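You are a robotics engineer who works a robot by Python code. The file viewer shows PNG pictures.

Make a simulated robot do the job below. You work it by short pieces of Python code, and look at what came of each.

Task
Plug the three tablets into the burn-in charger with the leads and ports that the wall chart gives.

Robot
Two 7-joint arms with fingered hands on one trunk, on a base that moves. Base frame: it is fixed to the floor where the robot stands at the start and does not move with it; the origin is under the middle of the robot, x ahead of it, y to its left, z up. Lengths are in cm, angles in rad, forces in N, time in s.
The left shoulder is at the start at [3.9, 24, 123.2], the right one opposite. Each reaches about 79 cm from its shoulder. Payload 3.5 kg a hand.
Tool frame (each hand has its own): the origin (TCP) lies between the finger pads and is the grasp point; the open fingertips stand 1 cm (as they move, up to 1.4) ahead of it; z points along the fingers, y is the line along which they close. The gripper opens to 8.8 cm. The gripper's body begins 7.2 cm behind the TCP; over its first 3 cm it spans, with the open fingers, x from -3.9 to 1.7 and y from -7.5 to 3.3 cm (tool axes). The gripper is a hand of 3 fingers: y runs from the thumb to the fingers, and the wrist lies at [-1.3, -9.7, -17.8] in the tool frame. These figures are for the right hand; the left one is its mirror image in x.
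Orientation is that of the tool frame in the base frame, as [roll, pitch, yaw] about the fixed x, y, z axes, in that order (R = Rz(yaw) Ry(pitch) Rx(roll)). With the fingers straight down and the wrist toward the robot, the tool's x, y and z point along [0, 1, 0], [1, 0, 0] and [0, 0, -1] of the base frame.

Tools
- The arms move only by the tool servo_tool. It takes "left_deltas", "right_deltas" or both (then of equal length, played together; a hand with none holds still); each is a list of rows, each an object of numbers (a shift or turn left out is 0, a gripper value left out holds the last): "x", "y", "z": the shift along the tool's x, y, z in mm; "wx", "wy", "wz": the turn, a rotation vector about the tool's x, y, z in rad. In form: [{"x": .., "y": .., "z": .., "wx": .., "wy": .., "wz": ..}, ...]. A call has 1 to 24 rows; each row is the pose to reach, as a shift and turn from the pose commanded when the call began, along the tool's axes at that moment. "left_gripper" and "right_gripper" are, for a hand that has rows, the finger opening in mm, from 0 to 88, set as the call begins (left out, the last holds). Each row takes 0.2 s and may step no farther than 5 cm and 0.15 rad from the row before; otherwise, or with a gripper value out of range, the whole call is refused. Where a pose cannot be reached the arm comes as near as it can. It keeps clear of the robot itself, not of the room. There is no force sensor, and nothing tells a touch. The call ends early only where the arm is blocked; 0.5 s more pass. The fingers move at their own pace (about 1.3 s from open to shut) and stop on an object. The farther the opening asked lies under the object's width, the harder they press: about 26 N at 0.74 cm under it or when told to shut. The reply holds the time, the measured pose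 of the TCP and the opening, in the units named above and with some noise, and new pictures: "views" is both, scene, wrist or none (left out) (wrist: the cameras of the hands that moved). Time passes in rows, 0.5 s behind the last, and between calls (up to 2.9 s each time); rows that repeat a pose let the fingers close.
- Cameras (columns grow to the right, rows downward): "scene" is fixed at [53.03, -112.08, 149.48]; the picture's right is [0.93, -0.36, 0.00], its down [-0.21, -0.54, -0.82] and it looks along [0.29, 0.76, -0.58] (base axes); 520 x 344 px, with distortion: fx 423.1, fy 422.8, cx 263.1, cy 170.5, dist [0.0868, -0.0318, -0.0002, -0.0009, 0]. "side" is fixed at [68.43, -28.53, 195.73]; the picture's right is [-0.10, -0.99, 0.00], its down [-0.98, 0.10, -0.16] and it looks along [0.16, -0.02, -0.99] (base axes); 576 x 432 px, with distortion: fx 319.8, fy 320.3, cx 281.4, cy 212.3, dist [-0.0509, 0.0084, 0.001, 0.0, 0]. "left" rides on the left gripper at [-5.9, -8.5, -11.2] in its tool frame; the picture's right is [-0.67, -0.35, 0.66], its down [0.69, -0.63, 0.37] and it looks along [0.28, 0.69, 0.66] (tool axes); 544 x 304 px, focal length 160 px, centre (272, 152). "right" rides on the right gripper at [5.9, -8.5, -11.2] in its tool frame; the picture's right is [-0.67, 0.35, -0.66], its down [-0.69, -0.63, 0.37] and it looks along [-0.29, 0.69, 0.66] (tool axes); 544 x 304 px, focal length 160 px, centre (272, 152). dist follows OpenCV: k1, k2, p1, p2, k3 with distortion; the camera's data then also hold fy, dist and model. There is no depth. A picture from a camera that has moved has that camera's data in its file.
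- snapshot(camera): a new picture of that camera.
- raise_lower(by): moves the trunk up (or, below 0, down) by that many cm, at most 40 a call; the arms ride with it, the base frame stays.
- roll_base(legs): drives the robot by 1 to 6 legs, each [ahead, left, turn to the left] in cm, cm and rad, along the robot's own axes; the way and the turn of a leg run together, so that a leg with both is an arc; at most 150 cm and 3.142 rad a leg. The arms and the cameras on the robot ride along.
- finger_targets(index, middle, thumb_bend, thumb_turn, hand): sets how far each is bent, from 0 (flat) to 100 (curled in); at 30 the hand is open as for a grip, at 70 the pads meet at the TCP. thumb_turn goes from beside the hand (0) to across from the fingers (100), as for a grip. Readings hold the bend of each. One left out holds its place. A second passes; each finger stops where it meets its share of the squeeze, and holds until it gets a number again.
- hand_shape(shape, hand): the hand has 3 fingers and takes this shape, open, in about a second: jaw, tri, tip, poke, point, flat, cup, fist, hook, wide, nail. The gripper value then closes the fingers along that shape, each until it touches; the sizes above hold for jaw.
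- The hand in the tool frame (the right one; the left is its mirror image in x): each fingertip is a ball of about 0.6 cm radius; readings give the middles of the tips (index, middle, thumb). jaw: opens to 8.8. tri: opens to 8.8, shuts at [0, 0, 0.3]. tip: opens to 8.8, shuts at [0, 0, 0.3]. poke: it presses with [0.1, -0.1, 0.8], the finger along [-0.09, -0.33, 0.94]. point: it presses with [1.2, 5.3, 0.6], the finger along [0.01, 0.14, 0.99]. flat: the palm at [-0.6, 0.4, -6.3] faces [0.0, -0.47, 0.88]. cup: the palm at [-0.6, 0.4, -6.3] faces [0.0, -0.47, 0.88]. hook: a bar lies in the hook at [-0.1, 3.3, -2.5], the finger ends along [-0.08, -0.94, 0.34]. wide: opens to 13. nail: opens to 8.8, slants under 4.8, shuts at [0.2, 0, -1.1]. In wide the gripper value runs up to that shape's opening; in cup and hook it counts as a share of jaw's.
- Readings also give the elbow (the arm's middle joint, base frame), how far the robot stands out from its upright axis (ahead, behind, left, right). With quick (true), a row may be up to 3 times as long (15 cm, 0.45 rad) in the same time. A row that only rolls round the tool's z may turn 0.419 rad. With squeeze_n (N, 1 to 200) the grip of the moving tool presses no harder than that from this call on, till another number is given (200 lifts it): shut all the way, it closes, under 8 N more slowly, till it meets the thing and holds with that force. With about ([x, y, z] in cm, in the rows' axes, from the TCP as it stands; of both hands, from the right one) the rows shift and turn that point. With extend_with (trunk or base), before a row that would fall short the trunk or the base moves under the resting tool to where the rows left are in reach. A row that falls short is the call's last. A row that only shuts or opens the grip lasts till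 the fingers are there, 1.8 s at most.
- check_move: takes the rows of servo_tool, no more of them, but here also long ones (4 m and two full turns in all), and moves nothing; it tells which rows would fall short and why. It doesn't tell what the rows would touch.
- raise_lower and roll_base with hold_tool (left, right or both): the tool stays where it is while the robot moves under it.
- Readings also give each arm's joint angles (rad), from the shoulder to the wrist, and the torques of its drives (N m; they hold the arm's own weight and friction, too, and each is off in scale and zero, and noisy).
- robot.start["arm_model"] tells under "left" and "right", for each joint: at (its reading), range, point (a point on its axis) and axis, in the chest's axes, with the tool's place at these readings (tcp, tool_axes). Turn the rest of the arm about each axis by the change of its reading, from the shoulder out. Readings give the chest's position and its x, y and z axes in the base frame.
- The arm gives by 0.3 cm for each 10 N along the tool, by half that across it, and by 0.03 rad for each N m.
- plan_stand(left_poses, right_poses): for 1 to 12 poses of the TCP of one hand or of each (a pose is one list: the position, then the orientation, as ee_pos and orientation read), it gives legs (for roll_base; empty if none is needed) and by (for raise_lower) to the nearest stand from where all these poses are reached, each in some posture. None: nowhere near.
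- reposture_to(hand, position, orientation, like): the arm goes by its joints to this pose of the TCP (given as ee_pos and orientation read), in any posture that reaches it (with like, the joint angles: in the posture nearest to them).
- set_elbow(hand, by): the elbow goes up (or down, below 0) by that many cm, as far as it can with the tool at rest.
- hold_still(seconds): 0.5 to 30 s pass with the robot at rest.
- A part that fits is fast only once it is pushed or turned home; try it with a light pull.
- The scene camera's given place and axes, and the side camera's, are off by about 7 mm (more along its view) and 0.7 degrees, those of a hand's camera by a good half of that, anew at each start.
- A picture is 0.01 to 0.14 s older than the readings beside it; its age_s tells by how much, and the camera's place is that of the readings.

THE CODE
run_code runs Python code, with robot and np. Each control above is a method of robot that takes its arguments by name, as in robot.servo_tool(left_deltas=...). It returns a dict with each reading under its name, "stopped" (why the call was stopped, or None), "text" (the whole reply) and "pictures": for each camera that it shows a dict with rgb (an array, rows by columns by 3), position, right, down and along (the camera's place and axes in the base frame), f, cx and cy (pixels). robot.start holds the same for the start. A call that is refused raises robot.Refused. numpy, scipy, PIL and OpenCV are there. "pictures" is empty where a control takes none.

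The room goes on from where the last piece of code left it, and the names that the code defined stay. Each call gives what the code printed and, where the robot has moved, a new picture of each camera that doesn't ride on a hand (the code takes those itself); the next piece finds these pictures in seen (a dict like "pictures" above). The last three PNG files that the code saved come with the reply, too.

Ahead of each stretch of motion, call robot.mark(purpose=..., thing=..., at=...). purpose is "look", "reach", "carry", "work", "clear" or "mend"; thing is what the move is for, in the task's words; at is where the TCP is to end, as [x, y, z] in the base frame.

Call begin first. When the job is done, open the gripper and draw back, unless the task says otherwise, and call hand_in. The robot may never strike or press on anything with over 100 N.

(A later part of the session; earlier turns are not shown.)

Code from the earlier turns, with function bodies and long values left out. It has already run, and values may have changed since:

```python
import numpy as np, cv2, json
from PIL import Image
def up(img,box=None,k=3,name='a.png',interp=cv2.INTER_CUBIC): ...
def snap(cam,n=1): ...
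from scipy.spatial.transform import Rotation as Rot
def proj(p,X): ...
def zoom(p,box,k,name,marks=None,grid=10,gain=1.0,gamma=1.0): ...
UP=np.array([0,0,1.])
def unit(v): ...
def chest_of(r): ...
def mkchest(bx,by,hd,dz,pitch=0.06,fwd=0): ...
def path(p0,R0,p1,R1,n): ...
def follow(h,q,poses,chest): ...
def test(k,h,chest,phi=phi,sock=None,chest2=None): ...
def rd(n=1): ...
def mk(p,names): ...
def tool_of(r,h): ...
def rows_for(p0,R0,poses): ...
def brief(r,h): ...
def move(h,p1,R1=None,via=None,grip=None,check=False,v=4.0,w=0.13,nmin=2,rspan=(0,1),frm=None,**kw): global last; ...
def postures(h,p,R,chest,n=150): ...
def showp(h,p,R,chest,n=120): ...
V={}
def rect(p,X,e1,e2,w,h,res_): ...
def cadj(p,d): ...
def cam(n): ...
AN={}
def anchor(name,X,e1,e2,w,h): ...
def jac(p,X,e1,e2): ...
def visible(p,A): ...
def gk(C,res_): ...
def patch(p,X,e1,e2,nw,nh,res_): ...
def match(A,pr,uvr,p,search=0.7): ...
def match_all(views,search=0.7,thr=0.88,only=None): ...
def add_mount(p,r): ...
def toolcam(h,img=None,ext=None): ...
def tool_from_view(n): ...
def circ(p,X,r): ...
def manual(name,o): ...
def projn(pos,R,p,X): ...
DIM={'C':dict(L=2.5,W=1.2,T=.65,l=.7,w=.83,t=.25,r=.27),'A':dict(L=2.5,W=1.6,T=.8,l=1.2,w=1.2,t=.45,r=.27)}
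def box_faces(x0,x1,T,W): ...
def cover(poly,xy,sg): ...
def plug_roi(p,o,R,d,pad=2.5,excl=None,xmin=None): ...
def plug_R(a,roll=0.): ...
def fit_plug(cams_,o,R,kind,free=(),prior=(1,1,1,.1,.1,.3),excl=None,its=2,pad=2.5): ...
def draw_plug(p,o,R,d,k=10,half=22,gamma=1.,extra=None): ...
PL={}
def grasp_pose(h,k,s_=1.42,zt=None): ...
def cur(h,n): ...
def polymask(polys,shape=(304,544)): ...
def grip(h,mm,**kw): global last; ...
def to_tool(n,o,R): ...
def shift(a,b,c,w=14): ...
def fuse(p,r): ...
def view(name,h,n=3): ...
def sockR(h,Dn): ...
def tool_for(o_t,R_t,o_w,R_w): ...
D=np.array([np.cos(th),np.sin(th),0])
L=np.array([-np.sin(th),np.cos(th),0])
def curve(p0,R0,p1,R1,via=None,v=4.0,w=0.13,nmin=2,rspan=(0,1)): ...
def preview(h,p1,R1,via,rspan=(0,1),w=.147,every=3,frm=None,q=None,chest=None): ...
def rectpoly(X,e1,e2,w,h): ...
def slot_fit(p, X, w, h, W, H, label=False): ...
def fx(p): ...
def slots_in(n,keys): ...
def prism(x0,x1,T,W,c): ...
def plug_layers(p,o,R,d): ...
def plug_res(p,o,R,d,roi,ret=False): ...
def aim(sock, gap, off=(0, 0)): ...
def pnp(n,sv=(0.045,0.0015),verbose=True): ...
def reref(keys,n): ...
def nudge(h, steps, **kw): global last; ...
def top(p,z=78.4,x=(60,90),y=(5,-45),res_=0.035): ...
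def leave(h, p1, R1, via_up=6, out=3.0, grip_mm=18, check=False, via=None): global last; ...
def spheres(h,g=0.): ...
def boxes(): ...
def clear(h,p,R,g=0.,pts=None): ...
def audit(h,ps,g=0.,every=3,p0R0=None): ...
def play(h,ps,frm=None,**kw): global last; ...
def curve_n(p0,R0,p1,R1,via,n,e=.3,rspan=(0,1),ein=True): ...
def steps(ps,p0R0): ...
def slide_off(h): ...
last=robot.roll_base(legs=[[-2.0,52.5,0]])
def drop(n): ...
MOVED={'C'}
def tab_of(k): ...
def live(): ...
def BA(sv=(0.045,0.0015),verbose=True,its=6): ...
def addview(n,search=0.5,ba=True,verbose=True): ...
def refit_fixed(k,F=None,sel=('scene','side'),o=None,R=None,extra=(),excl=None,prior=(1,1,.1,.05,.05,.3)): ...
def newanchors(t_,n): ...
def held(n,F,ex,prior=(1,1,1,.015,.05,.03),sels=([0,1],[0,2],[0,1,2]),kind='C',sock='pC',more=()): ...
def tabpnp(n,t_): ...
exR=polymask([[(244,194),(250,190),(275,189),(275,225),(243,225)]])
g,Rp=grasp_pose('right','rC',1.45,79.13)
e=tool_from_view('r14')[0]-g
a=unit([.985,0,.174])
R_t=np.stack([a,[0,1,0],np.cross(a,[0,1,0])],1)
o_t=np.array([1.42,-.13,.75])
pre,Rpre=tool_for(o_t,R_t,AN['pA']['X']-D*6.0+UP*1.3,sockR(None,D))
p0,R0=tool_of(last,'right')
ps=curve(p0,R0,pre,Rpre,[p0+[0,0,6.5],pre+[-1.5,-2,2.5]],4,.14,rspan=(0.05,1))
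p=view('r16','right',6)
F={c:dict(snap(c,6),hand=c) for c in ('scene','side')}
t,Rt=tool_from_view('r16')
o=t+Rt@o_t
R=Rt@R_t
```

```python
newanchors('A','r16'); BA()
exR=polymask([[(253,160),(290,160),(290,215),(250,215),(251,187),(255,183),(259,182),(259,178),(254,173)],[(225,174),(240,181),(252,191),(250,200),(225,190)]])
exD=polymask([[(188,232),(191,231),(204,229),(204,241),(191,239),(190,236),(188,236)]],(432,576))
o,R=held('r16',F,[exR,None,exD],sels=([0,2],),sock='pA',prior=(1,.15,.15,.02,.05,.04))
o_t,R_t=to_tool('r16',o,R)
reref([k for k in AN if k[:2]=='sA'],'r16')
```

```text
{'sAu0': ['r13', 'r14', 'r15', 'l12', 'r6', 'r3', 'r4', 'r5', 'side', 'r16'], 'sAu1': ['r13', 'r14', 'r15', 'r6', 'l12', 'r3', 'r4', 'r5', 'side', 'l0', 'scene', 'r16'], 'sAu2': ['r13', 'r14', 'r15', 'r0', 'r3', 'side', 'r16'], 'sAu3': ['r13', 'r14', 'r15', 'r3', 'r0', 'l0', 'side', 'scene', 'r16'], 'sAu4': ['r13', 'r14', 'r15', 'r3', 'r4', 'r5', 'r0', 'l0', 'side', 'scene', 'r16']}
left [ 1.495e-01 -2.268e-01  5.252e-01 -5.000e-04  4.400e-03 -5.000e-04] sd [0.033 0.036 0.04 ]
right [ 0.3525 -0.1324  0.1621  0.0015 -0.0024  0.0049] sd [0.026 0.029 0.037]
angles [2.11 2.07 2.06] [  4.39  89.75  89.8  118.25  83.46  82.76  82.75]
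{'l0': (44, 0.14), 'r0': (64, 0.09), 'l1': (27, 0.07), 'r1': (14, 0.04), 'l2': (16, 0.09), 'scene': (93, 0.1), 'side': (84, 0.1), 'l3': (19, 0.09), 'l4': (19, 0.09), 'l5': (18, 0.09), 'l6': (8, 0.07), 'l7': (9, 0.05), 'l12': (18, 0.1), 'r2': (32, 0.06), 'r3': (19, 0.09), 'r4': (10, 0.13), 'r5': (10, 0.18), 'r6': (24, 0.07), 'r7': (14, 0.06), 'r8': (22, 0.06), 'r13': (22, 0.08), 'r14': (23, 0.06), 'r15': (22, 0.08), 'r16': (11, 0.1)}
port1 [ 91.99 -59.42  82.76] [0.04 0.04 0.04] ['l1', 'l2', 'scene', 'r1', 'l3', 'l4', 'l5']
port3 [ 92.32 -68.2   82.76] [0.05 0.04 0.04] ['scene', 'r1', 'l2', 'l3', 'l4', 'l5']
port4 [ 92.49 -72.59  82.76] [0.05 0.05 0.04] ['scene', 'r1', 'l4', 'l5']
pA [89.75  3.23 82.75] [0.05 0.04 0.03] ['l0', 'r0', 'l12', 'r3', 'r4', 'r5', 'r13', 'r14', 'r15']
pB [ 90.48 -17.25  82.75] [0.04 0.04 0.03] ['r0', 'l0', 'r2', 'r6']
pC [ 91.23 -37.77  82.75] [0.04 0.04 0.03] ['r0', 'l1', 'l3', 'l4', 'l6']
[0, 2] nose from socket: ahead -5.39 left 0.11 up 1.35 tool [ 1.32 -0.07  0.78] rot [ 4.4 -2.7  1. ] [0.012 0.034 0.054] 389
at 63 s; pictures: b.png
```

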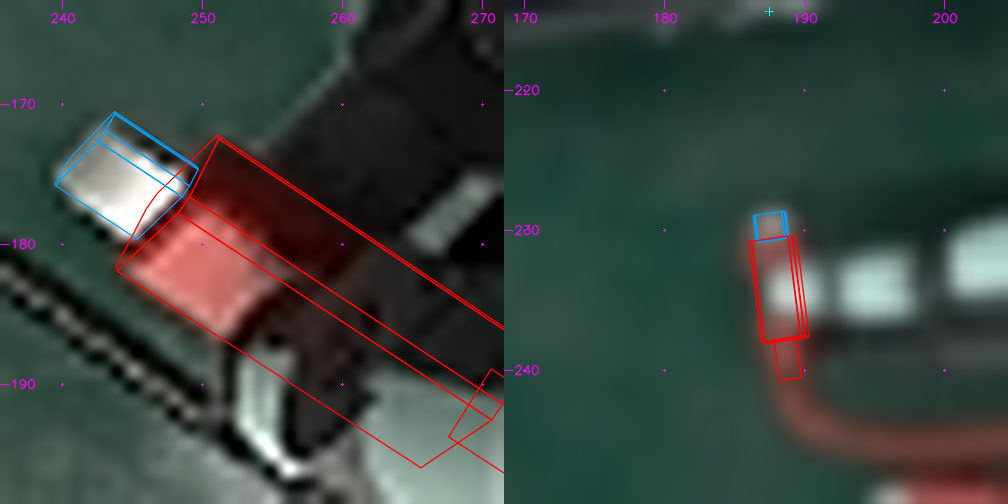

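```python
p1,R1=aim('pA',1.1); p0,R0=tool_from_view('r16')
ps=curve(p0,R0,p1,R1,[p1-D*2.5+UP*.4],1.6,.05); print(clear('right',*ps[-1]))
play('right',ps,frm=(p0,R0))
p=view('r17','right',6); F={c:dict(snap(c,8 if c=='side' else 1),hand=c) for c in ('scene','side')}
addview('r17',0.4,verbose=False)
t,Rt=tool_from_view('r17'); o=t+Rt@o_t; R=Rt@R_t; print(t-p1)
Image.fromarray(np.hstack([draw_plug(p,o,R,DIM['C'],16,20,gamma=.8,extra=[tuple(proj(p,AN['pA']['X'])[0])]) for p in (cam('r17'),fx(F['side']))])).save('a.png')
def mask3(p,polys):
    return polymask([np.round(proj(p,q)) for q in polys],p['rgb'].shape[:2])
def side_mask(n,sock,h):
    p=fx(F['side']); t,Rt=tool_from_view(n); X=AN[sock]['X']
    th_=np.array(V[n]['rd'][h+'_fingertips'][2]); a=t+Rt@th_; z=Rt[:,2]; x=Rt[:,0]
    return mask3(p,[[a+z*.35+x*.55,a+z*.35-x*.55,a-z*1.5-x*2.2,a-z*6-x*2.2,a-z*6+x*1.6,a-z*1.5+x*1.6],[X+L*5+D*.1,X-L*5+D*.1,X-L*5+D*4,X+L*5+D*4]])
def face_mask(p,sock):
    X=AN[sock]['X']; up_=0.6 if sock[1]!='o' else 4.0
    return mask3(p,[[X+L*3-D*.1,X-L*3-D*.1,X-L*3+D*2.5,X+L*3+D*2.5],[X+L*3-D*.03+UP*.6,X-L*3-D*.03+UP*.6,X-L*3+D*2.5+UP*.6,X+L*3+D*2.5+UP*.6]])
exF=polymask([[(253,160),(290,160),(290,215),(250,215),(251,187),(255,183),(259,182),(259,178),(254,173)]])
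o,R=held('r17',F,[exF|face_mask(cam('r17'),'pA'),None,side_mask('r17','pA','right')],sels=([0,2],),sock='pA',prior=(1,.15,.15,.02,.04,.04))
```

```text
{'tray': (1.4, 3), 'charger': (38.9, 14), 'table': (1.6, 5)}
t 64.1 stopped None right [87.21, 2.63, 82.56] [-1.653, 0.038, -0.158] gap 0.14 tips [[0.51, 0.62, 0.28], [-0.98, 0.72, 0.35], [0.02, -0.48, 0.22]] 
  q [0.937, 0.618, -0.684, 1.372, 1.909, -1.25, 2.606] tau [14.66, 5.64, 6.09, 3.76, 0.28, 0.61, 0.07] elbow [59.43, -30.18, 93.66] chest [31.95, 5.8, 111.0]
  err [-0.01  0.01 -0.24] [ 0.003 -0.002 -0.006]
r17 ['sAt1', 'sAt3', 'sAt4', 'sAl0', 'sAl1', 'sAu0', 'sAu1', 'sAu2', 'sAu3', 'sAu4'] [-0.015  0.014  0.012  0.    -0.001  0.   ]
[-0.09568237  0.08616121 -0.15828766]
[0, 2] nose from socket: ahead -0.53 left 0.03 up -0.14 tool [ 1.33 -0.09  0.72] rot [ 0.4  1.5 -0. ] [0.015 0.047 0.063] 313
at 64 s; pictures: scene, side, a.png, b.png
```

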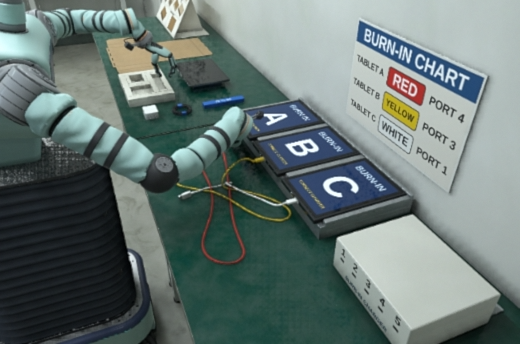

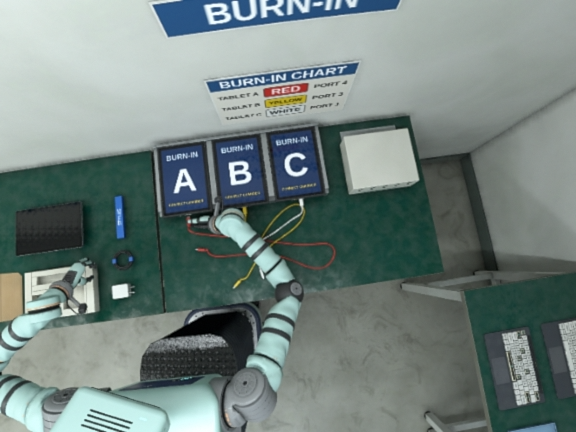

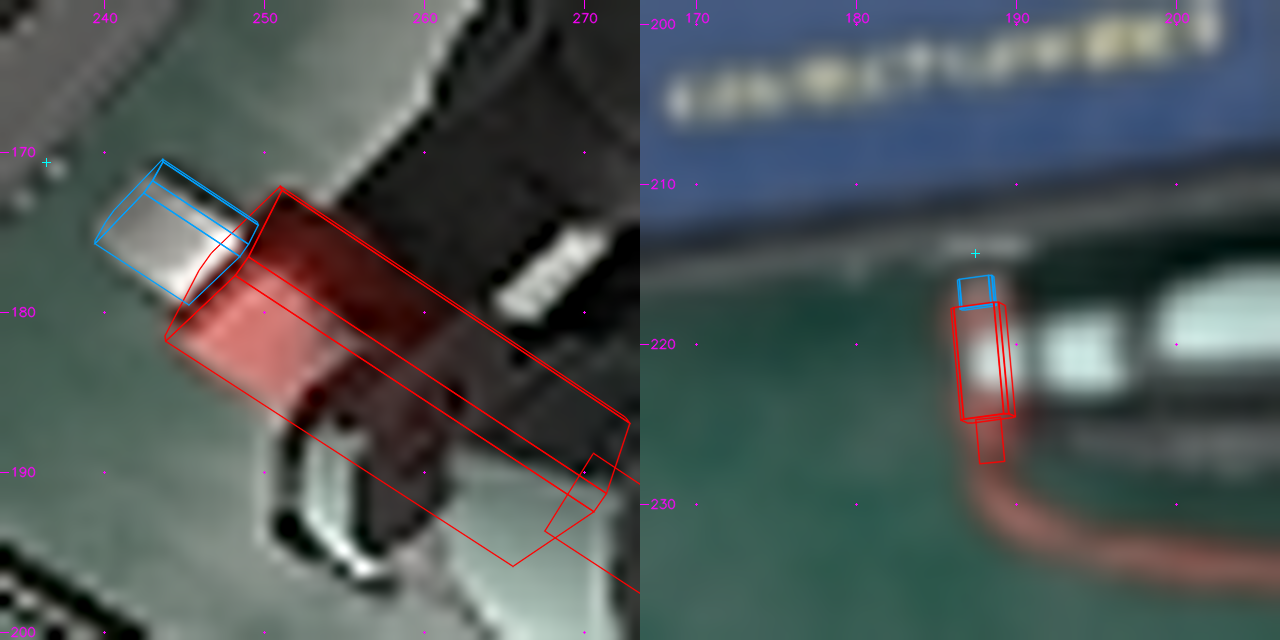

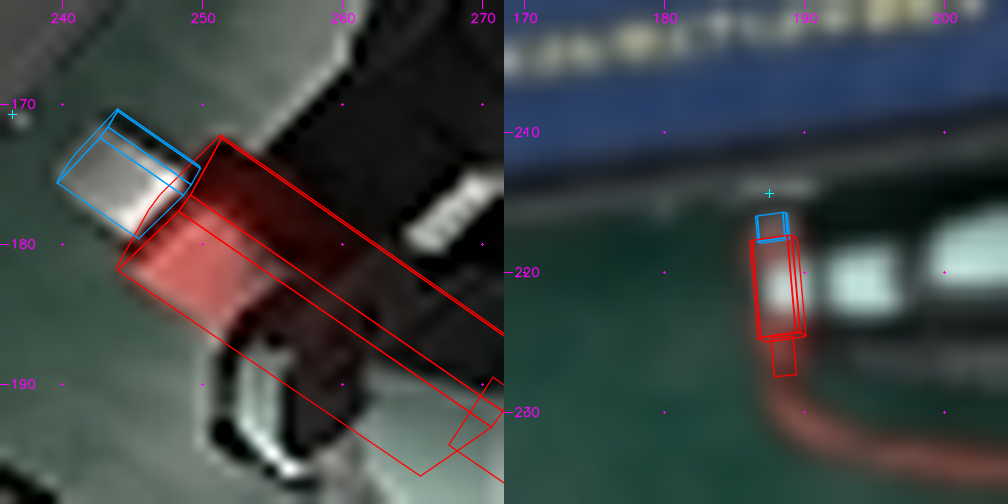

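```python
o_t,R_t=to_tool('r17',o,R)
robot.mark(purpose='work',thing='red lead, small plug into tablet A',at=[88.4,2.6,82.75])
u=UP*0.15-L*0.05
nudge('right',[u+D*x for x in (0.15,0.4,0.7,1.0,1.3)])
p=view('r18','right',5); tabpnp('r18','A')
for n in ('r17','r18'):
    e=tool_from_view(n)[0]-AN['pA']['X']; print(n,round(e@D,2),round(e@L,2),round(e[2],2))
t,Rt=tool_from_view('r18'); e=t+Rt@o_t+Rt@R_t[:,0]*.66-AN['pA']['X']; print('nose if no slip',round(e@D,2),round(e@L,2),round(e[2],2))
Image.fromarray(np.hstack([zoom(V[n],(232,162,272,200),20,None,gamma=.7,grid=5) for n in ('r17','r18')])).save('a.png')
```

```text
t 65.5 stopped None right [88.24, 2.66, 82.85] [-1.656, 0.04, -0.153] gap 0.12 tips [[0.47, 0.6, 0.39], [-0.92, 0.78, 0.29], [-0.08, -0.6, 0.15]] 
  q [0.97, 0.597, -0.682, 1.295, 1.937, -1.272, 2.573] tau [18.79, 7.36, 9.25, 1.84, -0.26, 2.24, 0.35] elbow [60.19, -28.88, 94.16] chest [31.72, 5.78, 110.97]
  moved ahead 1.03 left -0.01 up 0.29
  dF ahead 11.8 left 0.7 up 1.8 [ 4.13  1.72  3.16 -1.92 -0.54  1.63  0.28]
  fk moved ahead 1.12 left -0.21 up 0.05
r17 -2.64 -0.42 -0.1
r18 -1.67 -0.57 0.07
nose if no slip 0.44 -0.1 0.03
at 66 s; pictures: scene, side, a.png
```

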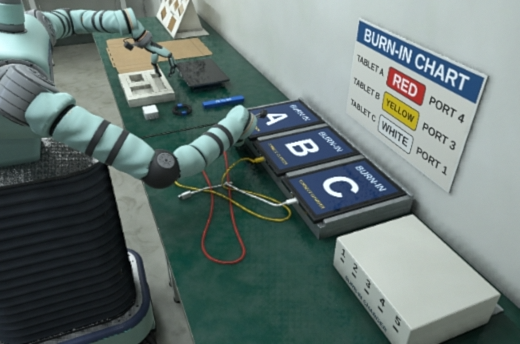

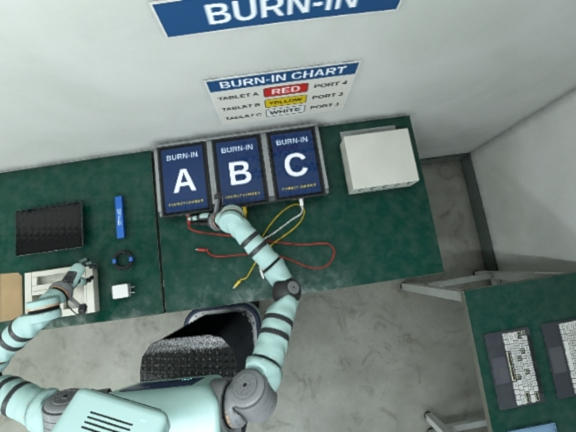

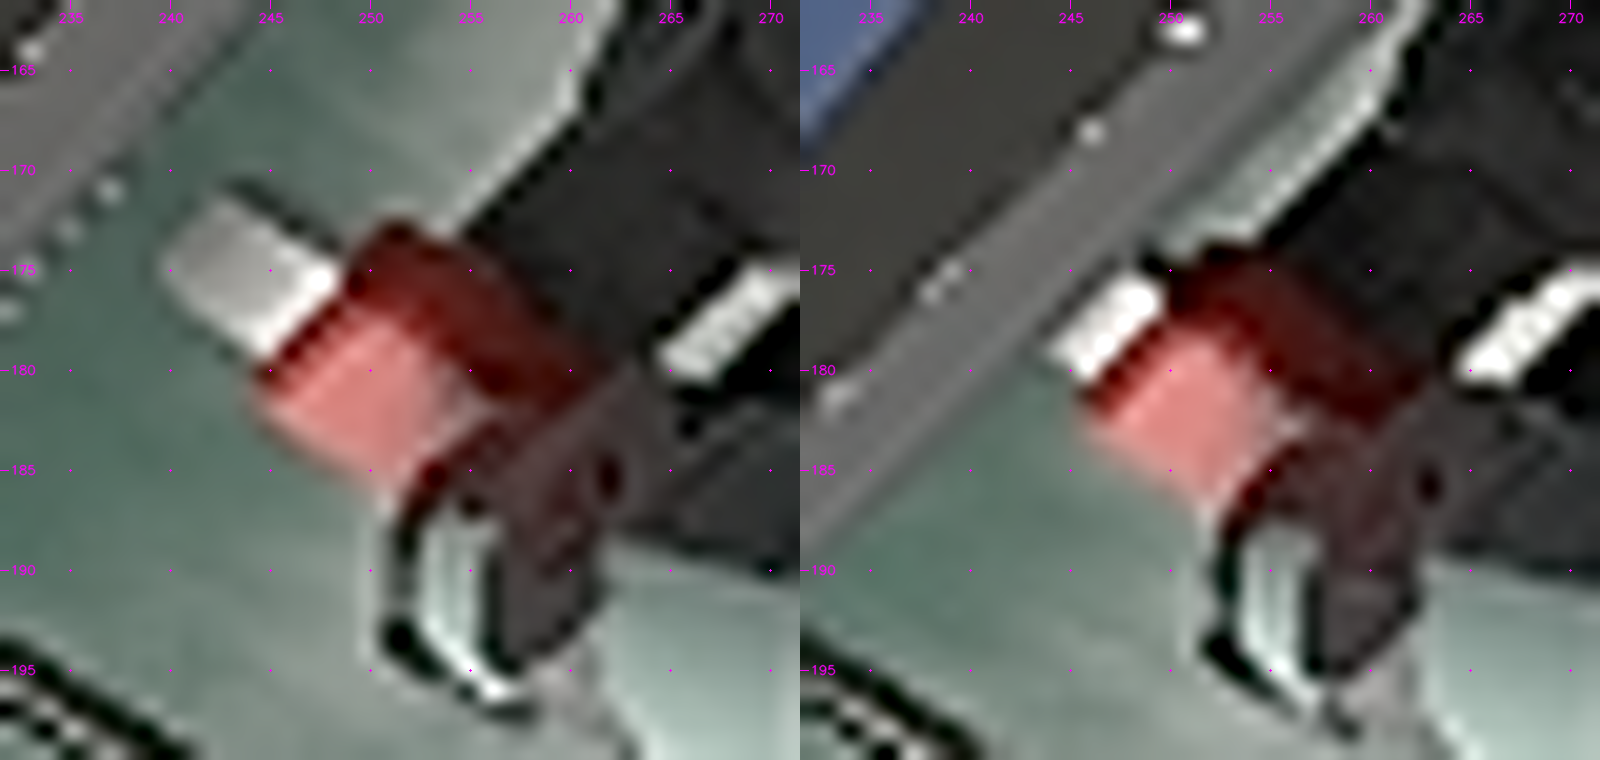

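```python
nudge('right',[D*x for x in (0.22,0.44,0.62)])
p=view('r19','right',3); tabpnp('r19','A')
t,Rt=tool_from_view('r19'); e=t+Rt@o_t+Rt@R_t[:,0]*.66-AN['pA']['X']; print('nose if no slip',round(e@D,2),round(e@L,2),round(e[2],2))
if e@D>0.74:
    nudge('right',[D*x for x in (-0.35,-0.65,-0.9)])
    p=view('r20','right',3); tabpnp('r20','A')
    t,Rt=tool_from_view('r20'); e=t+Rt@o_t+Rt@R_t[:,0]*.66-AN['pA']['X']; print('nose if no slip',round(e@D,2),round(e@L,2),round(e[2],2))
Image.fromarray(np.hstack([zoom(V[n],(236,162,269,197),16,None,gamma=.7,grid=5) for n in ('r18','r19','r20') if n in V])).save('a.png')
```

```text
t 66.6 stopped None right [88.77, 2.73, 82.78] [-1.657, 0.041, -0.154] gap 0.09 tips [[0.47, 0.6, 0.39], [-1.19, 0.82, 0.28], [-0.31, -0.59, 0.2]] 
  q [0.986, 0.583, -0.681, 1.258, 1.948, -1.283, 2.555] tau [21.3, 8.51, 10.59, 0.85, -0.62, 3.0, 0.53] elbow [60.5, -28.53, 94.47] chest [31.67, 5.79, 110.97]
  moved ahead 0.53 left 0.05 up -0.07
  dF ahead 6.1 left 0.0 up 0.9 [ 2.51  1.15  1.34 -0.99 -0.36  0.76  0.18]
  fk moved ahead 0.49 left 0.12 up 0.01
nose if no slip 0.94 -0.05 0.01
t 67.5 stopped None right [88.33, 2.65, 82.84] [-1.656, 0.04, -0.157] gap 0.21 tips [[0.55, 0.57, 0.3], [-0.66, 0.7, 0.19], [0.06, -0.52, 0.22]] 
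  q [0.967, 0.602, -0.682, 1.307, 1.932, -1.265, 2.58] tau [15.8, 6.29, 7.29, 3.73, 0.43, 0.86, 0.05] elbow [60.11, -29.26, 94.59] chest [32.08, 5.97, 110.92]
  moved ahead -0.44 left -0.06 up 0.06
  dF ahead -17.4 left -2.1 up -0.3 [-5.5  -2.22 -3.3   2.88  1.05 -2.14 -0.48]
  fk moved ahead -0.23 left 0.04 up -0.03
nose if no slip 0.57 -0.01 0.03
at 68 s; pictures: scene, side, a.png
```

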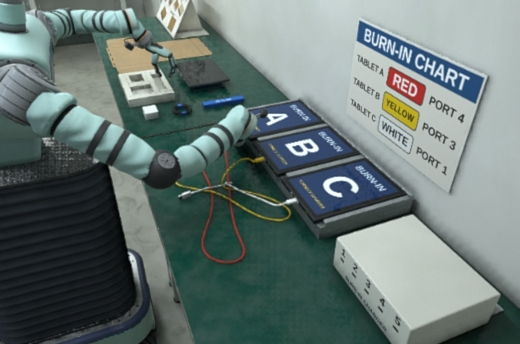

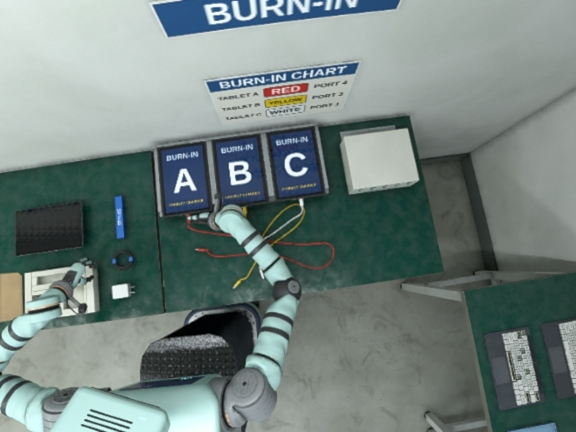

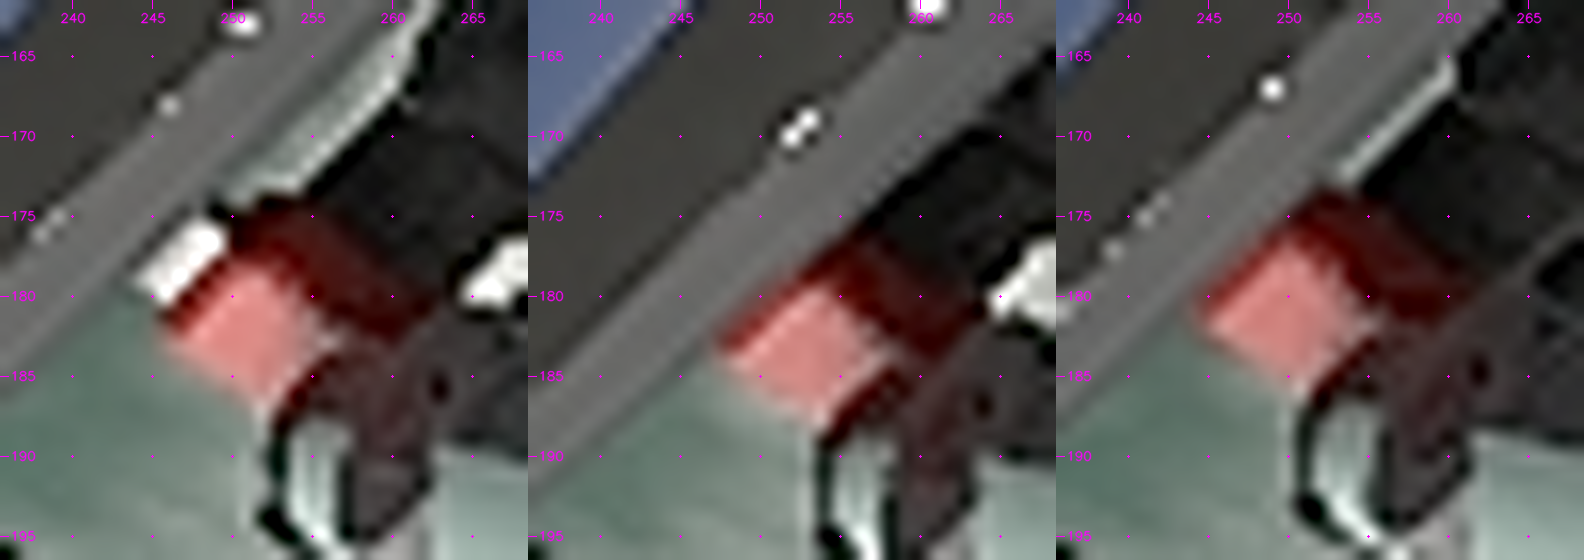

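```python
nudge('right',[D*x for x in (-0.1,-0.2)])
p=view('r21','right',3); tabpnp('r21','A')
Image.fromarray(np.hstack([zoom(V[n],(236,162,269,197),16,None,gamma=.7,grid=5) for n in ('r20','r21')])).save('b.png')
for n in ('r18','r19','r20','r21'): drop(n)
MOVED.add('A')
refit_fixed('yA',None,sel=('side',),extra=[cam('r3')])
g,Rp=grasp_pose('right','yA',1.45,79.17); hov=g-Rp[:,2]*2.8
f=slide_off('right'); s0,R0=f[-1]
print(Rot.from_matrix(Rp@R0.T).magnitude())
ps=f+curve_n(s0,R0,hov,Rp,[s0+UP*7-D*2,hov-Rp[:,2]*12],18,.05,rspan=(0,1),ein=False)
print(steps(ps,tool_of(last,'right'))); audit('right',ps,2.2,2)
```

```text
t 68.1 stopped None right [88.23, 2.53, 82.86] [-1.654, 0.039, -0.157] gap 0.21 tips [[0.55, 0.57, 0.3], [-0.66, 0.7, 0.19], [0.04, -0.71, 0.24]] 
  q [0.965, 0.604, -0.682, 1.318, 1.927, -1.262, 2.585] tau [15.24, 4.55, 5.61, 4.47, 0.61, 0.28, -0.02] elbow [60.23, -29.08, 94.47] chest [32.17, 5.87, 110.96]
  moved ahead -0.10 left -0.12 up 0.02
  dF ahead -3.1 left 2.1 up -1.5 [-0.56 -1.74 -1.68  0.74  0.18 -0.58 -0.07]
  fk moved ahead -0.06 left 0.00 up 0.14
yA [ 62.83 -11.04  78.7 ] [  1.6   0.9 132.6] [0.01 0.01 0.05 0.01 0.01 0.  ]
2.5656663137531197
(np.float64(2.37), 0.147)
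1 [88.2  2.4 82.9] {'tray': (0.5, 3), 'charger': (35.3, 17), 'table': (0.9, 5)} elb [ 60. -29.  94.] [ 0.96  0.6  -0.68  1.31  1.94 -1.27  2.57] 0.0
3 [87.9  0.4 83.1] {'tray': (0.9, 3), 'charger': (34.5, 18), 'table': (1.2, 5)} elb [ 60. -31.  94.] [ 0.94  0.65 -0.66  1.34  1.97 -1.29  2.56] 0.0
5 [87.4 -0.6 86.7] {'tray': (1.4, 3), 'charger': (33.9, 17), 'table': (4.8, 5)} elb [ 60. -32.  96.] [ 0.96  0.72 -0.65  1.43  2.02 -1.33  2.65] 0.0
7 [86.1 -1.1 88.8] {'tray': (2.6, 5), 'charger': (33.9, 17), 'table': (7.0, 6)} elb [ 60. -33.  97.] [ 0.98  0.76 -0.63  1.48  2.03 -1.42  2.46] 0.0
9 [83.7 -2.4 90.4] {'tray': (5.1, 5), 'charger': (34.0, 17), 'table': (8.7, 6)} elb [ 59. -34.  98.] [ 0.97  0.82 -0.6   1.58  2.03 -1.5   2.29] 0.0
11 [80.6 -4.2 91.3] {'tray': (7.9, 5), 'charger': (34.3, 17), 'table': (10.1, 6)} elb [ 58. -37.  98.] [ 0.93  0.89 -0.55  1.72  2.02 -1.55  2.11] 0.0
13 [77.  -6.3 91.5] {'tray': (10.9, 5), 'charger': (35.2, 17), 'table': (10.7, 4)} elb [ 56. -39.  99.] [ 0.85  0.96 -0.49  1.88  2.   -1.58  1.92] 0.0
15 [73.4 -8.4 91. ] {'tray': (13.9, 5), 'charger': (36.5, 17), 'table': (10.8, 4)} elb [ 53. -41.  98.] [ 0.75  1.02 -0.42  2.03  1.95 -1.59  1.71] 0.0
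17 [ 70.1 -10.3  89.8] {'tray': (16.4, 6), 'charger': (38.4, 17), 'table': (9.9, 1)} elb [ 50. -42.  98.] [ 0.61  1.06 -0.33  2.18  1.88 -1.59  1.48] 0.0
19 [ 67.2 -11.7  87.9] {'tray': (18.7, 6), 'charger': (40.3, 18), 'table': (8.3, 1)} elb [ 47. -43.  96.] [ 0.45  1.06 -0.25  2.3   1.78 -1.57  1.22] 0.0
21 [ 65.2 -12.5  85.3] {'tray': (20.5, 6), 'charger': (42.2, 18), 'table': (6.0, 1)} elb [ 43. -43.  94.] [ 0.3   1.01 -0.2   2.38  1.64 -1.54  0.93] 0.0
23 [ 64.1 -12.5  81.9] {'tray': (21.7, 6), 'charger': (43.6, 14), 'table': (2.9, 1)} elb [ 40. -41.  91.] [ 0.18  0.91 -0.21  2.41  1.46 -1.48  0.59] 0.0
24 every row is in reach
at 68 s; pictures: scene, side, b.png, a.png
```

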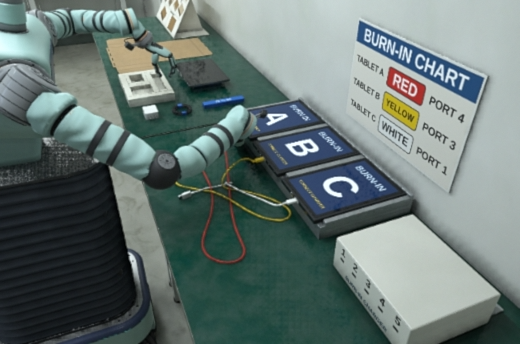

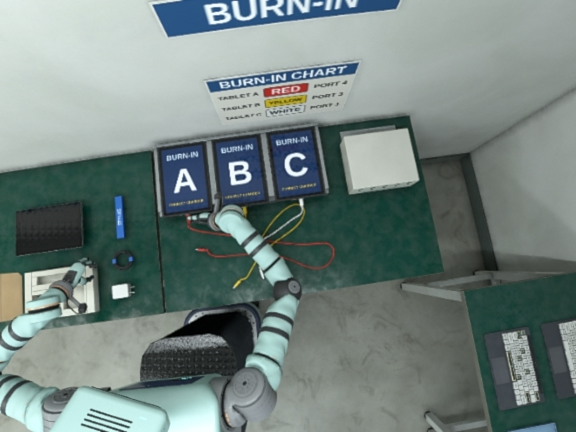

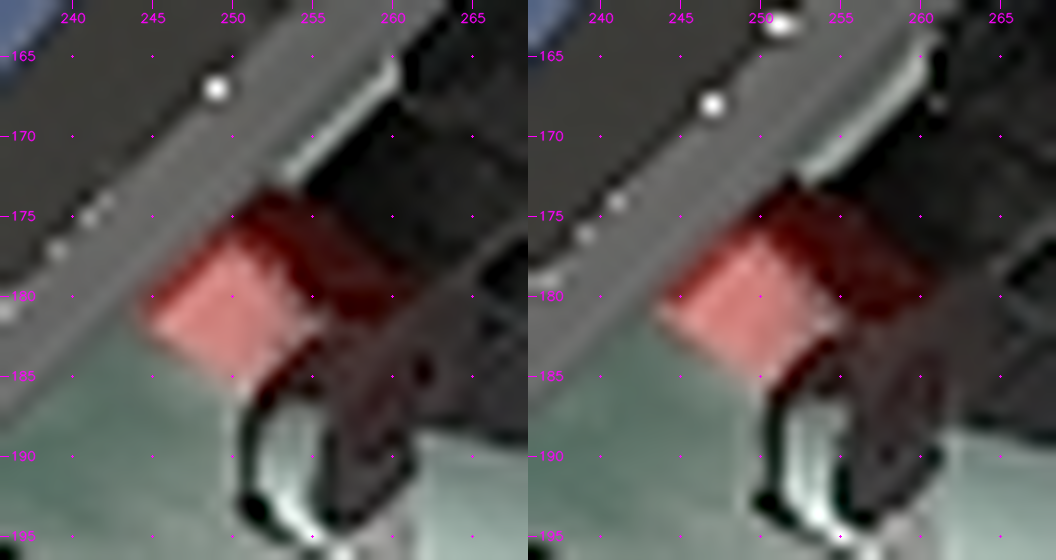

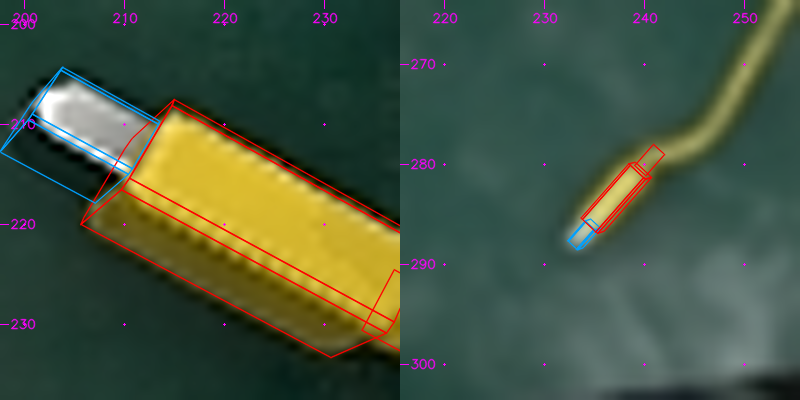

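```python
robot.mark(purpose='reach',thing='yellow lead, large plug',at=[float(round(x,1)) for x in g])
play('right',ps,right_gripper=23)
p=view('r22','right',4); addview('r22',ba=False)
up(p['rgb'],None,3,'b.png')
F={c:dict(snap(c,5),hand=c) for c in ('scene','side')}
Image.fromarray(np.hstack([draw_plug(cam('r22'),*PL['yA'],12,30),zoom(F['side'],(175,185,320,275),8,None)[:,:880]])).save('a.png')
```

```text
t 74.2 stopped None right [64.02, -12.32, 81.95] [-3.136, -0.174, 2.316] gap 2.4 tips [[0.56, 1.79, 0.31], [-0.99, 1.8, 0.34], [-0.03, -1.83, 0.35]] 
  q [0.188, 0.909, -0.218, 2.416, 1.463, -1.503, 0.613] tau [5.38, 7.08, 4.74, 3.22, 0.05, 0.57, 0.08] elbow [40.07, -41.11, 91.33] chest [31.89, 5.81, 110.83]
  err [-0.12  0.15  0.02] [-0.004  0.004  0.003]
r22 [] [0. 0. 0. 0. 0. 0.]
at 74 s; pictures: scene, side, b.png, a.png
```

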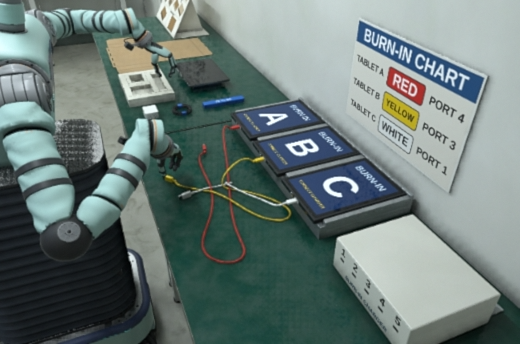

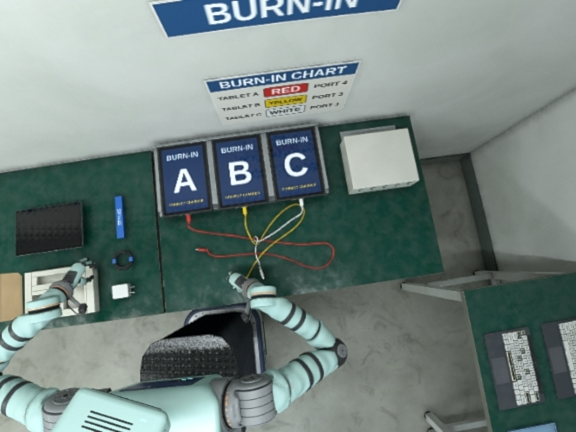

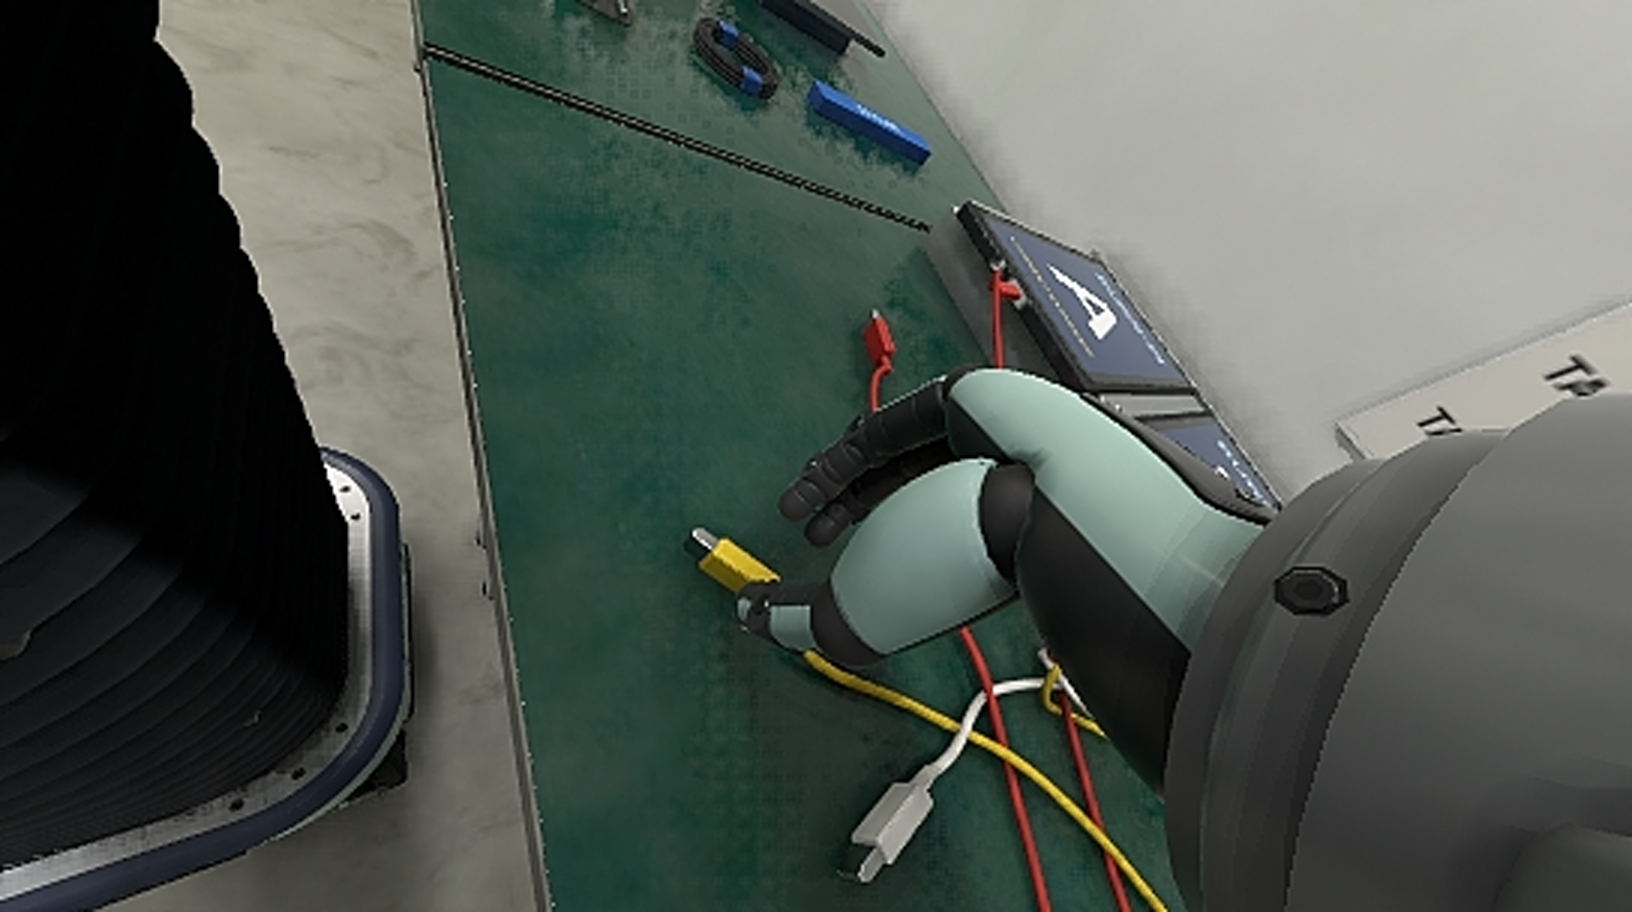

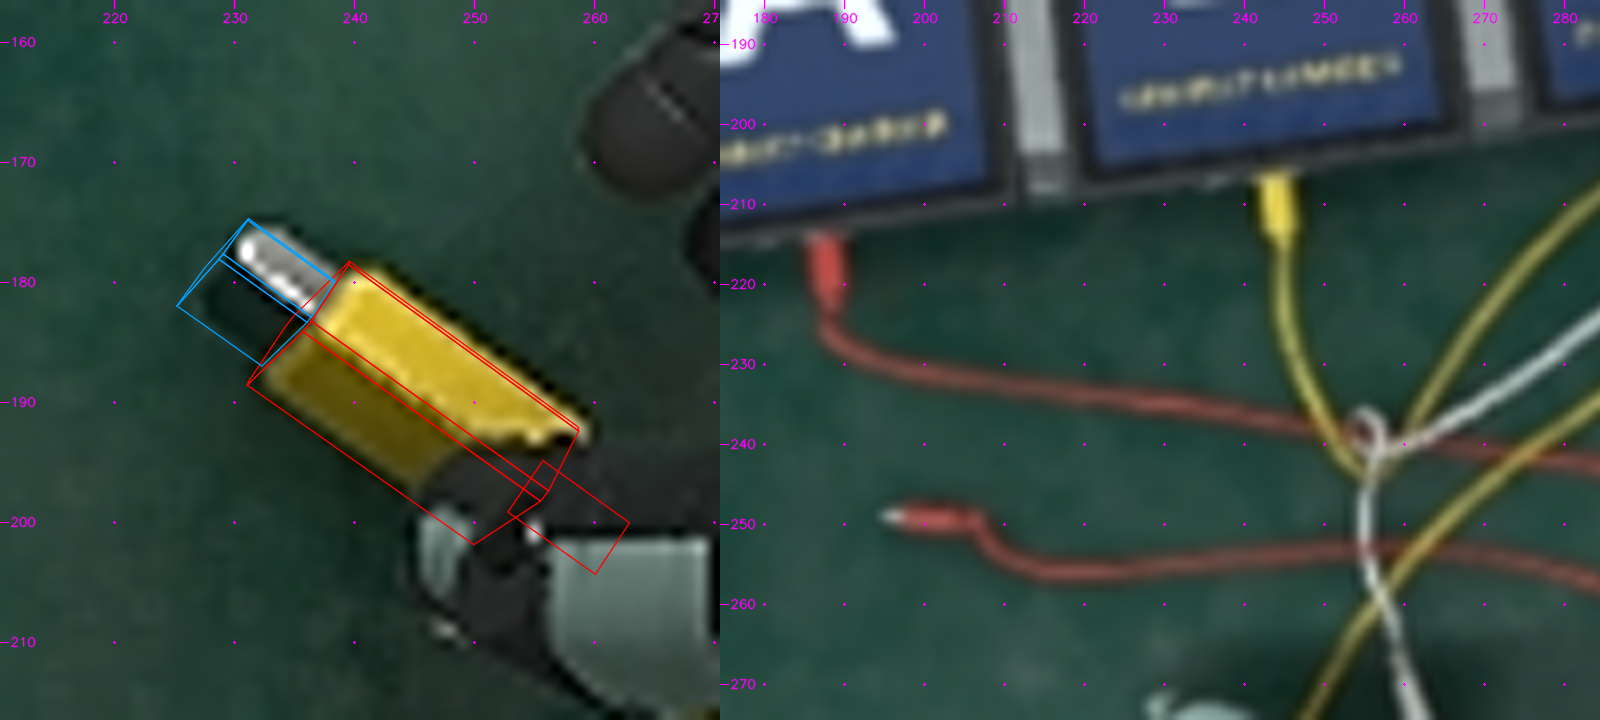

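```python
zoom(V['r22'],(272,250,322,300),20,'c.png',gamma=.55,grid=10)
exR=polymask([[(244,196),(249,191),(275,191),(275,225),(243,225)]])
refit_fixed('yA',F,sel=(),extra=[cam('r22')],excl=[exR],prior=(1,1,.02,.02,.02,.3),o=np.r_[PL['yA'][0][:2],78.78],R=plug_R(PL['yA'][1][:,0]*[1,1,0]))
g,Rp=grasp_pose('right','yA',1.45,79.17); print(g)
robot.mark(purpose='reach',thing='yellow lead, large plug',at=[float(round(x,1)) for x in g])
move('right',g,Rp,v=1.3,via=[g-Rp[:,2]*1.2],frm=tool_from_view('r22'))
p=view('r23','right',3); e=tool_from_view('r23')[0]-g; print(e,Rp.T@e)
Image.fromarray(draw_plug(cam('r23'),*PL['yA'],12,32)).save('b.png')
```

```text
yA [ 62.9  -11.09  78.78] [ -3.8   0.4 133.3] [0.01 0.01 0.02 0.02 0.01 0.01]
[ 63.89102221 -12.14165204  79.17      ]
t 75.3 stopped None right [63.94, -12.11, 79.11] [3.139, -0.176, 2.319] gap 2.37 tips [[0.56, 1.79, 0.31], [-0.92, 1.63, 0.32], [-0.03, -1.83, 0.35]] 
  q [0.134, 0.843, -0.241, 2.363, 1.384, -1.459, 0.511] tau [5.12, 6.26, 3.89, 3.56, 0.23, 0.26, 0.08] elbow [38.44, -40.18, 89.24] chest [31.87, 5.82, 110.84]
  err [ 0.05  0.03 -0.06] [ 0.003 -0.001 -0.007]
[ 0.09201491 -0.04642402  0.02644103] [-0.09079996  0.0352065  -0.0428594 ]
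at 75 s; pictures: scene, side, c.png, a.png, b.png
```

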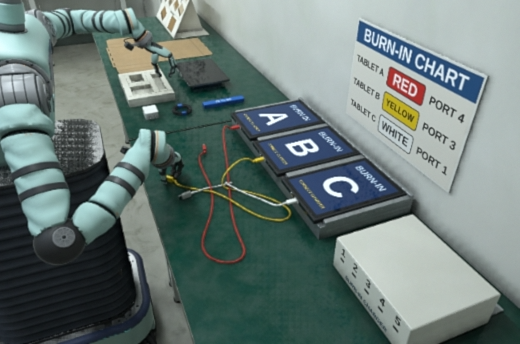

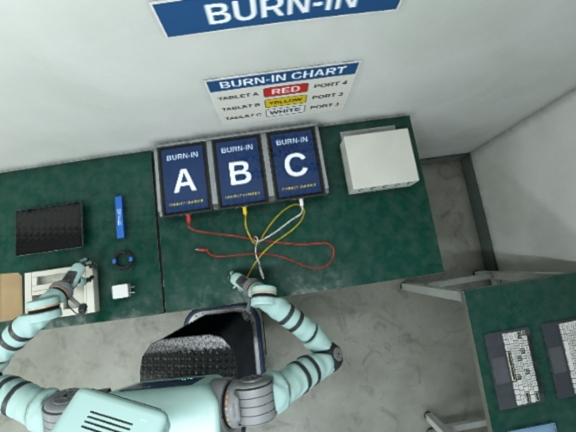

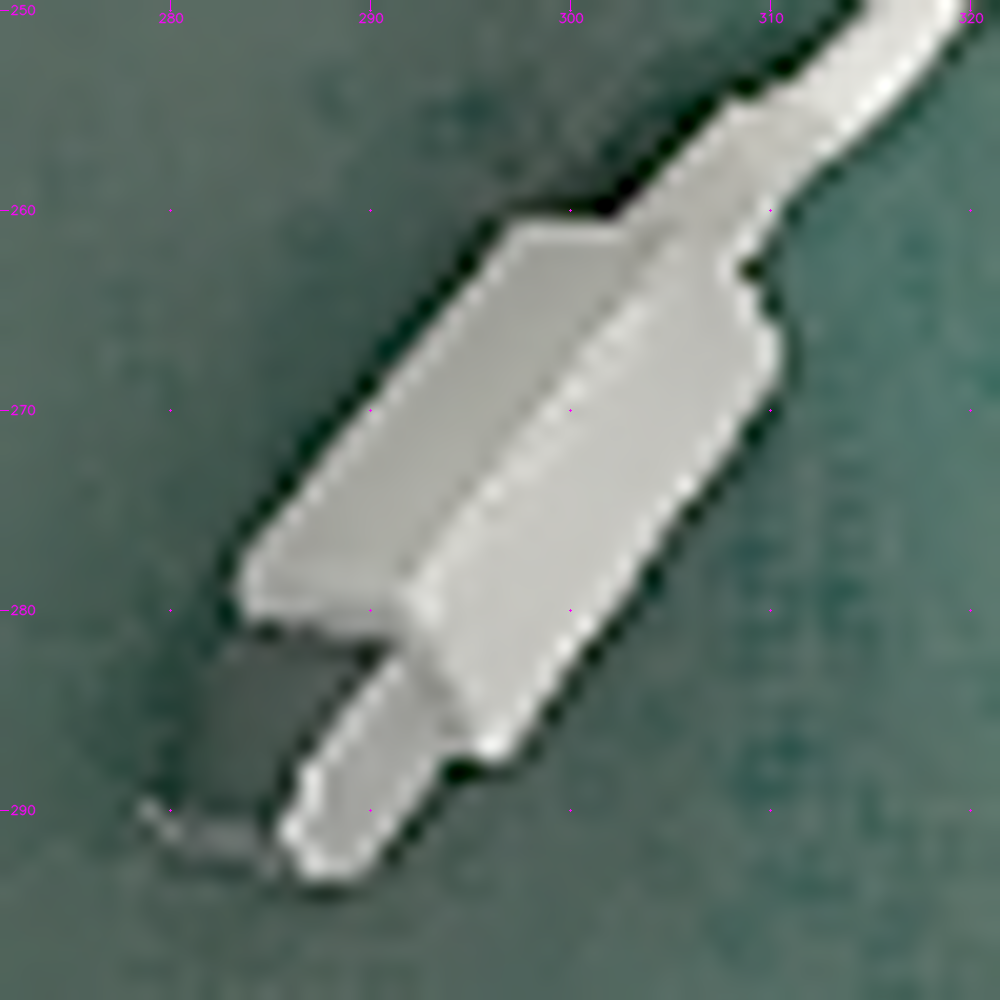

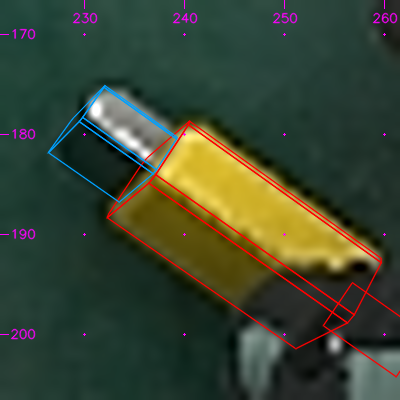

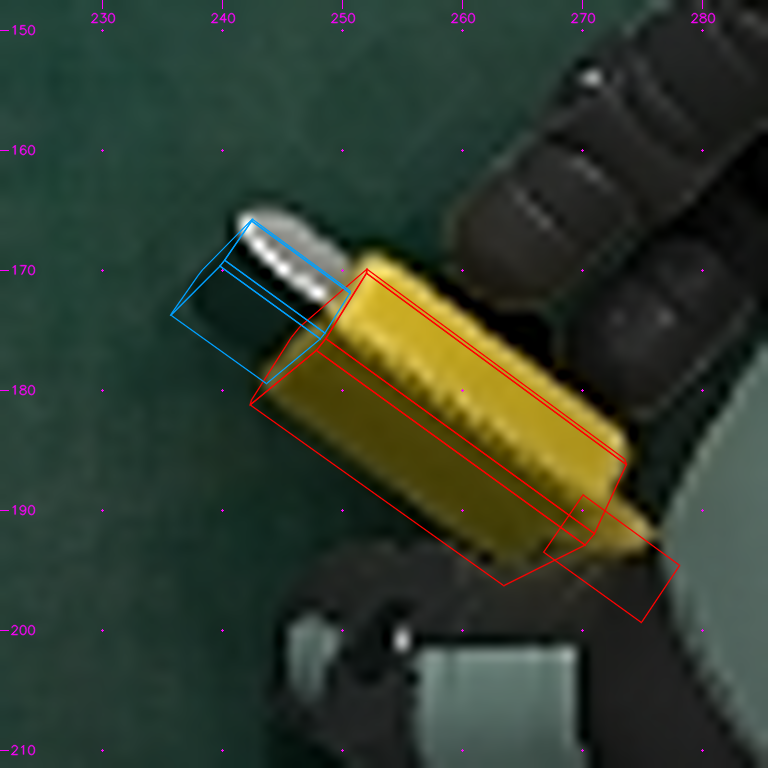

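```python
grip('right',0)
p=view('r24','right',3)
Image.fromarray(draw_plug(cam('r24'),*PL['yA'],12,32)).save('b.png')
a=unit([.985,0,.174]); R_t=np.stack([a,[0,1,0],np.cross(a,[0,1,0])],1); o_t=np.array([1.4,-.1,.6])
_,Rpre=tool_for(o_t,R_t,AN['port3']['X'],sockR(None,D))
p0,R0=tool_of(last,'right'); p1=np.array([64.5,-12.5,90.])
ps=curve(p0,R0,p1,Rpre,[p0+[0,0,6]],4,.147,rspan=(0.03,1)); audit('right',ps,0.3,4)
```

```text
t 76.6 stopped None right [63.9, -12.14, 79.12] [3.138, -0.177, 2.32] gap 0.26 tips [[0.37, 0.82, 0.26], [-0.9, 0.75, 0.36], [0.11, -0.68, 0.18]] 
  q [0.133, 0.845, -0.241, 2.365, 1.386, -1.457, 0.51] tau [4.54, 6.37, 4.39, 2.77, 0.06, 0.28, 0.05] elbow [38.33, -39.88, 89.85] chest [31.88, 5.83, 110.83]
3 [ 63.9 -12.1  80.4] {'tray': (21.3, 8), 'charger': (42.4, 14), 'table': (1.2, 1)} elb [ 40. -41.  90.] [ 0.18  0.88 -0.23  2.34  1.49 -1.5   0.74] 0.0
7 [ 63.9 -12.2  82.5] {'tray': (20.4, 11), 'charger': (40.3, 14), 'table': (2.9, 1)} elb [ 41. -42.  92.] [ 0.23  0.95 -0.21  2.29  1.69 -1.53  1.15] 0.0
11 [ 64.  -12.2  84.8] {'tray': (20.4, 11), 'charger': (38.1, 14), 'table': (4.9, 4)} elb [ 41. -43.  95.] [ 0.23  1.04 -0.18  2.23  1.89 -1.49  1.58] 0.0
15 [ 64.2 -12.3  87.1] {'tray': (21.6, 7), 'charger': (37.0, 14), 'table': (6.1, 6)} elb [ 40. -45.  97.] [ 0.18  1.12 -0.15  2.22  2.05 -1.38  1.97] 0.0
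19 [ 64.4 -12.4  88.9] {'tray': (23.5, 7), 'charger': (37.3, 14), 'table': (7.4, 6)} elb [ 38. -46.  98.] [ 0.09  1.18 -0.11  2.25  2.14 -1.24  2.29] 0.0
23 [ 64.5 -12.5  90. ] {'tray': (24.0, 15), 'charger': (38.1, 14), 'table': (8.5, 5)} elb [ 37. -46. 100.] [ 0.03  1.23 -0.08  2.28  2.17 -1.14  2.5 ] 0.01
24 every row is in reach
at 77 s; pictures: scene, side, b.png
```

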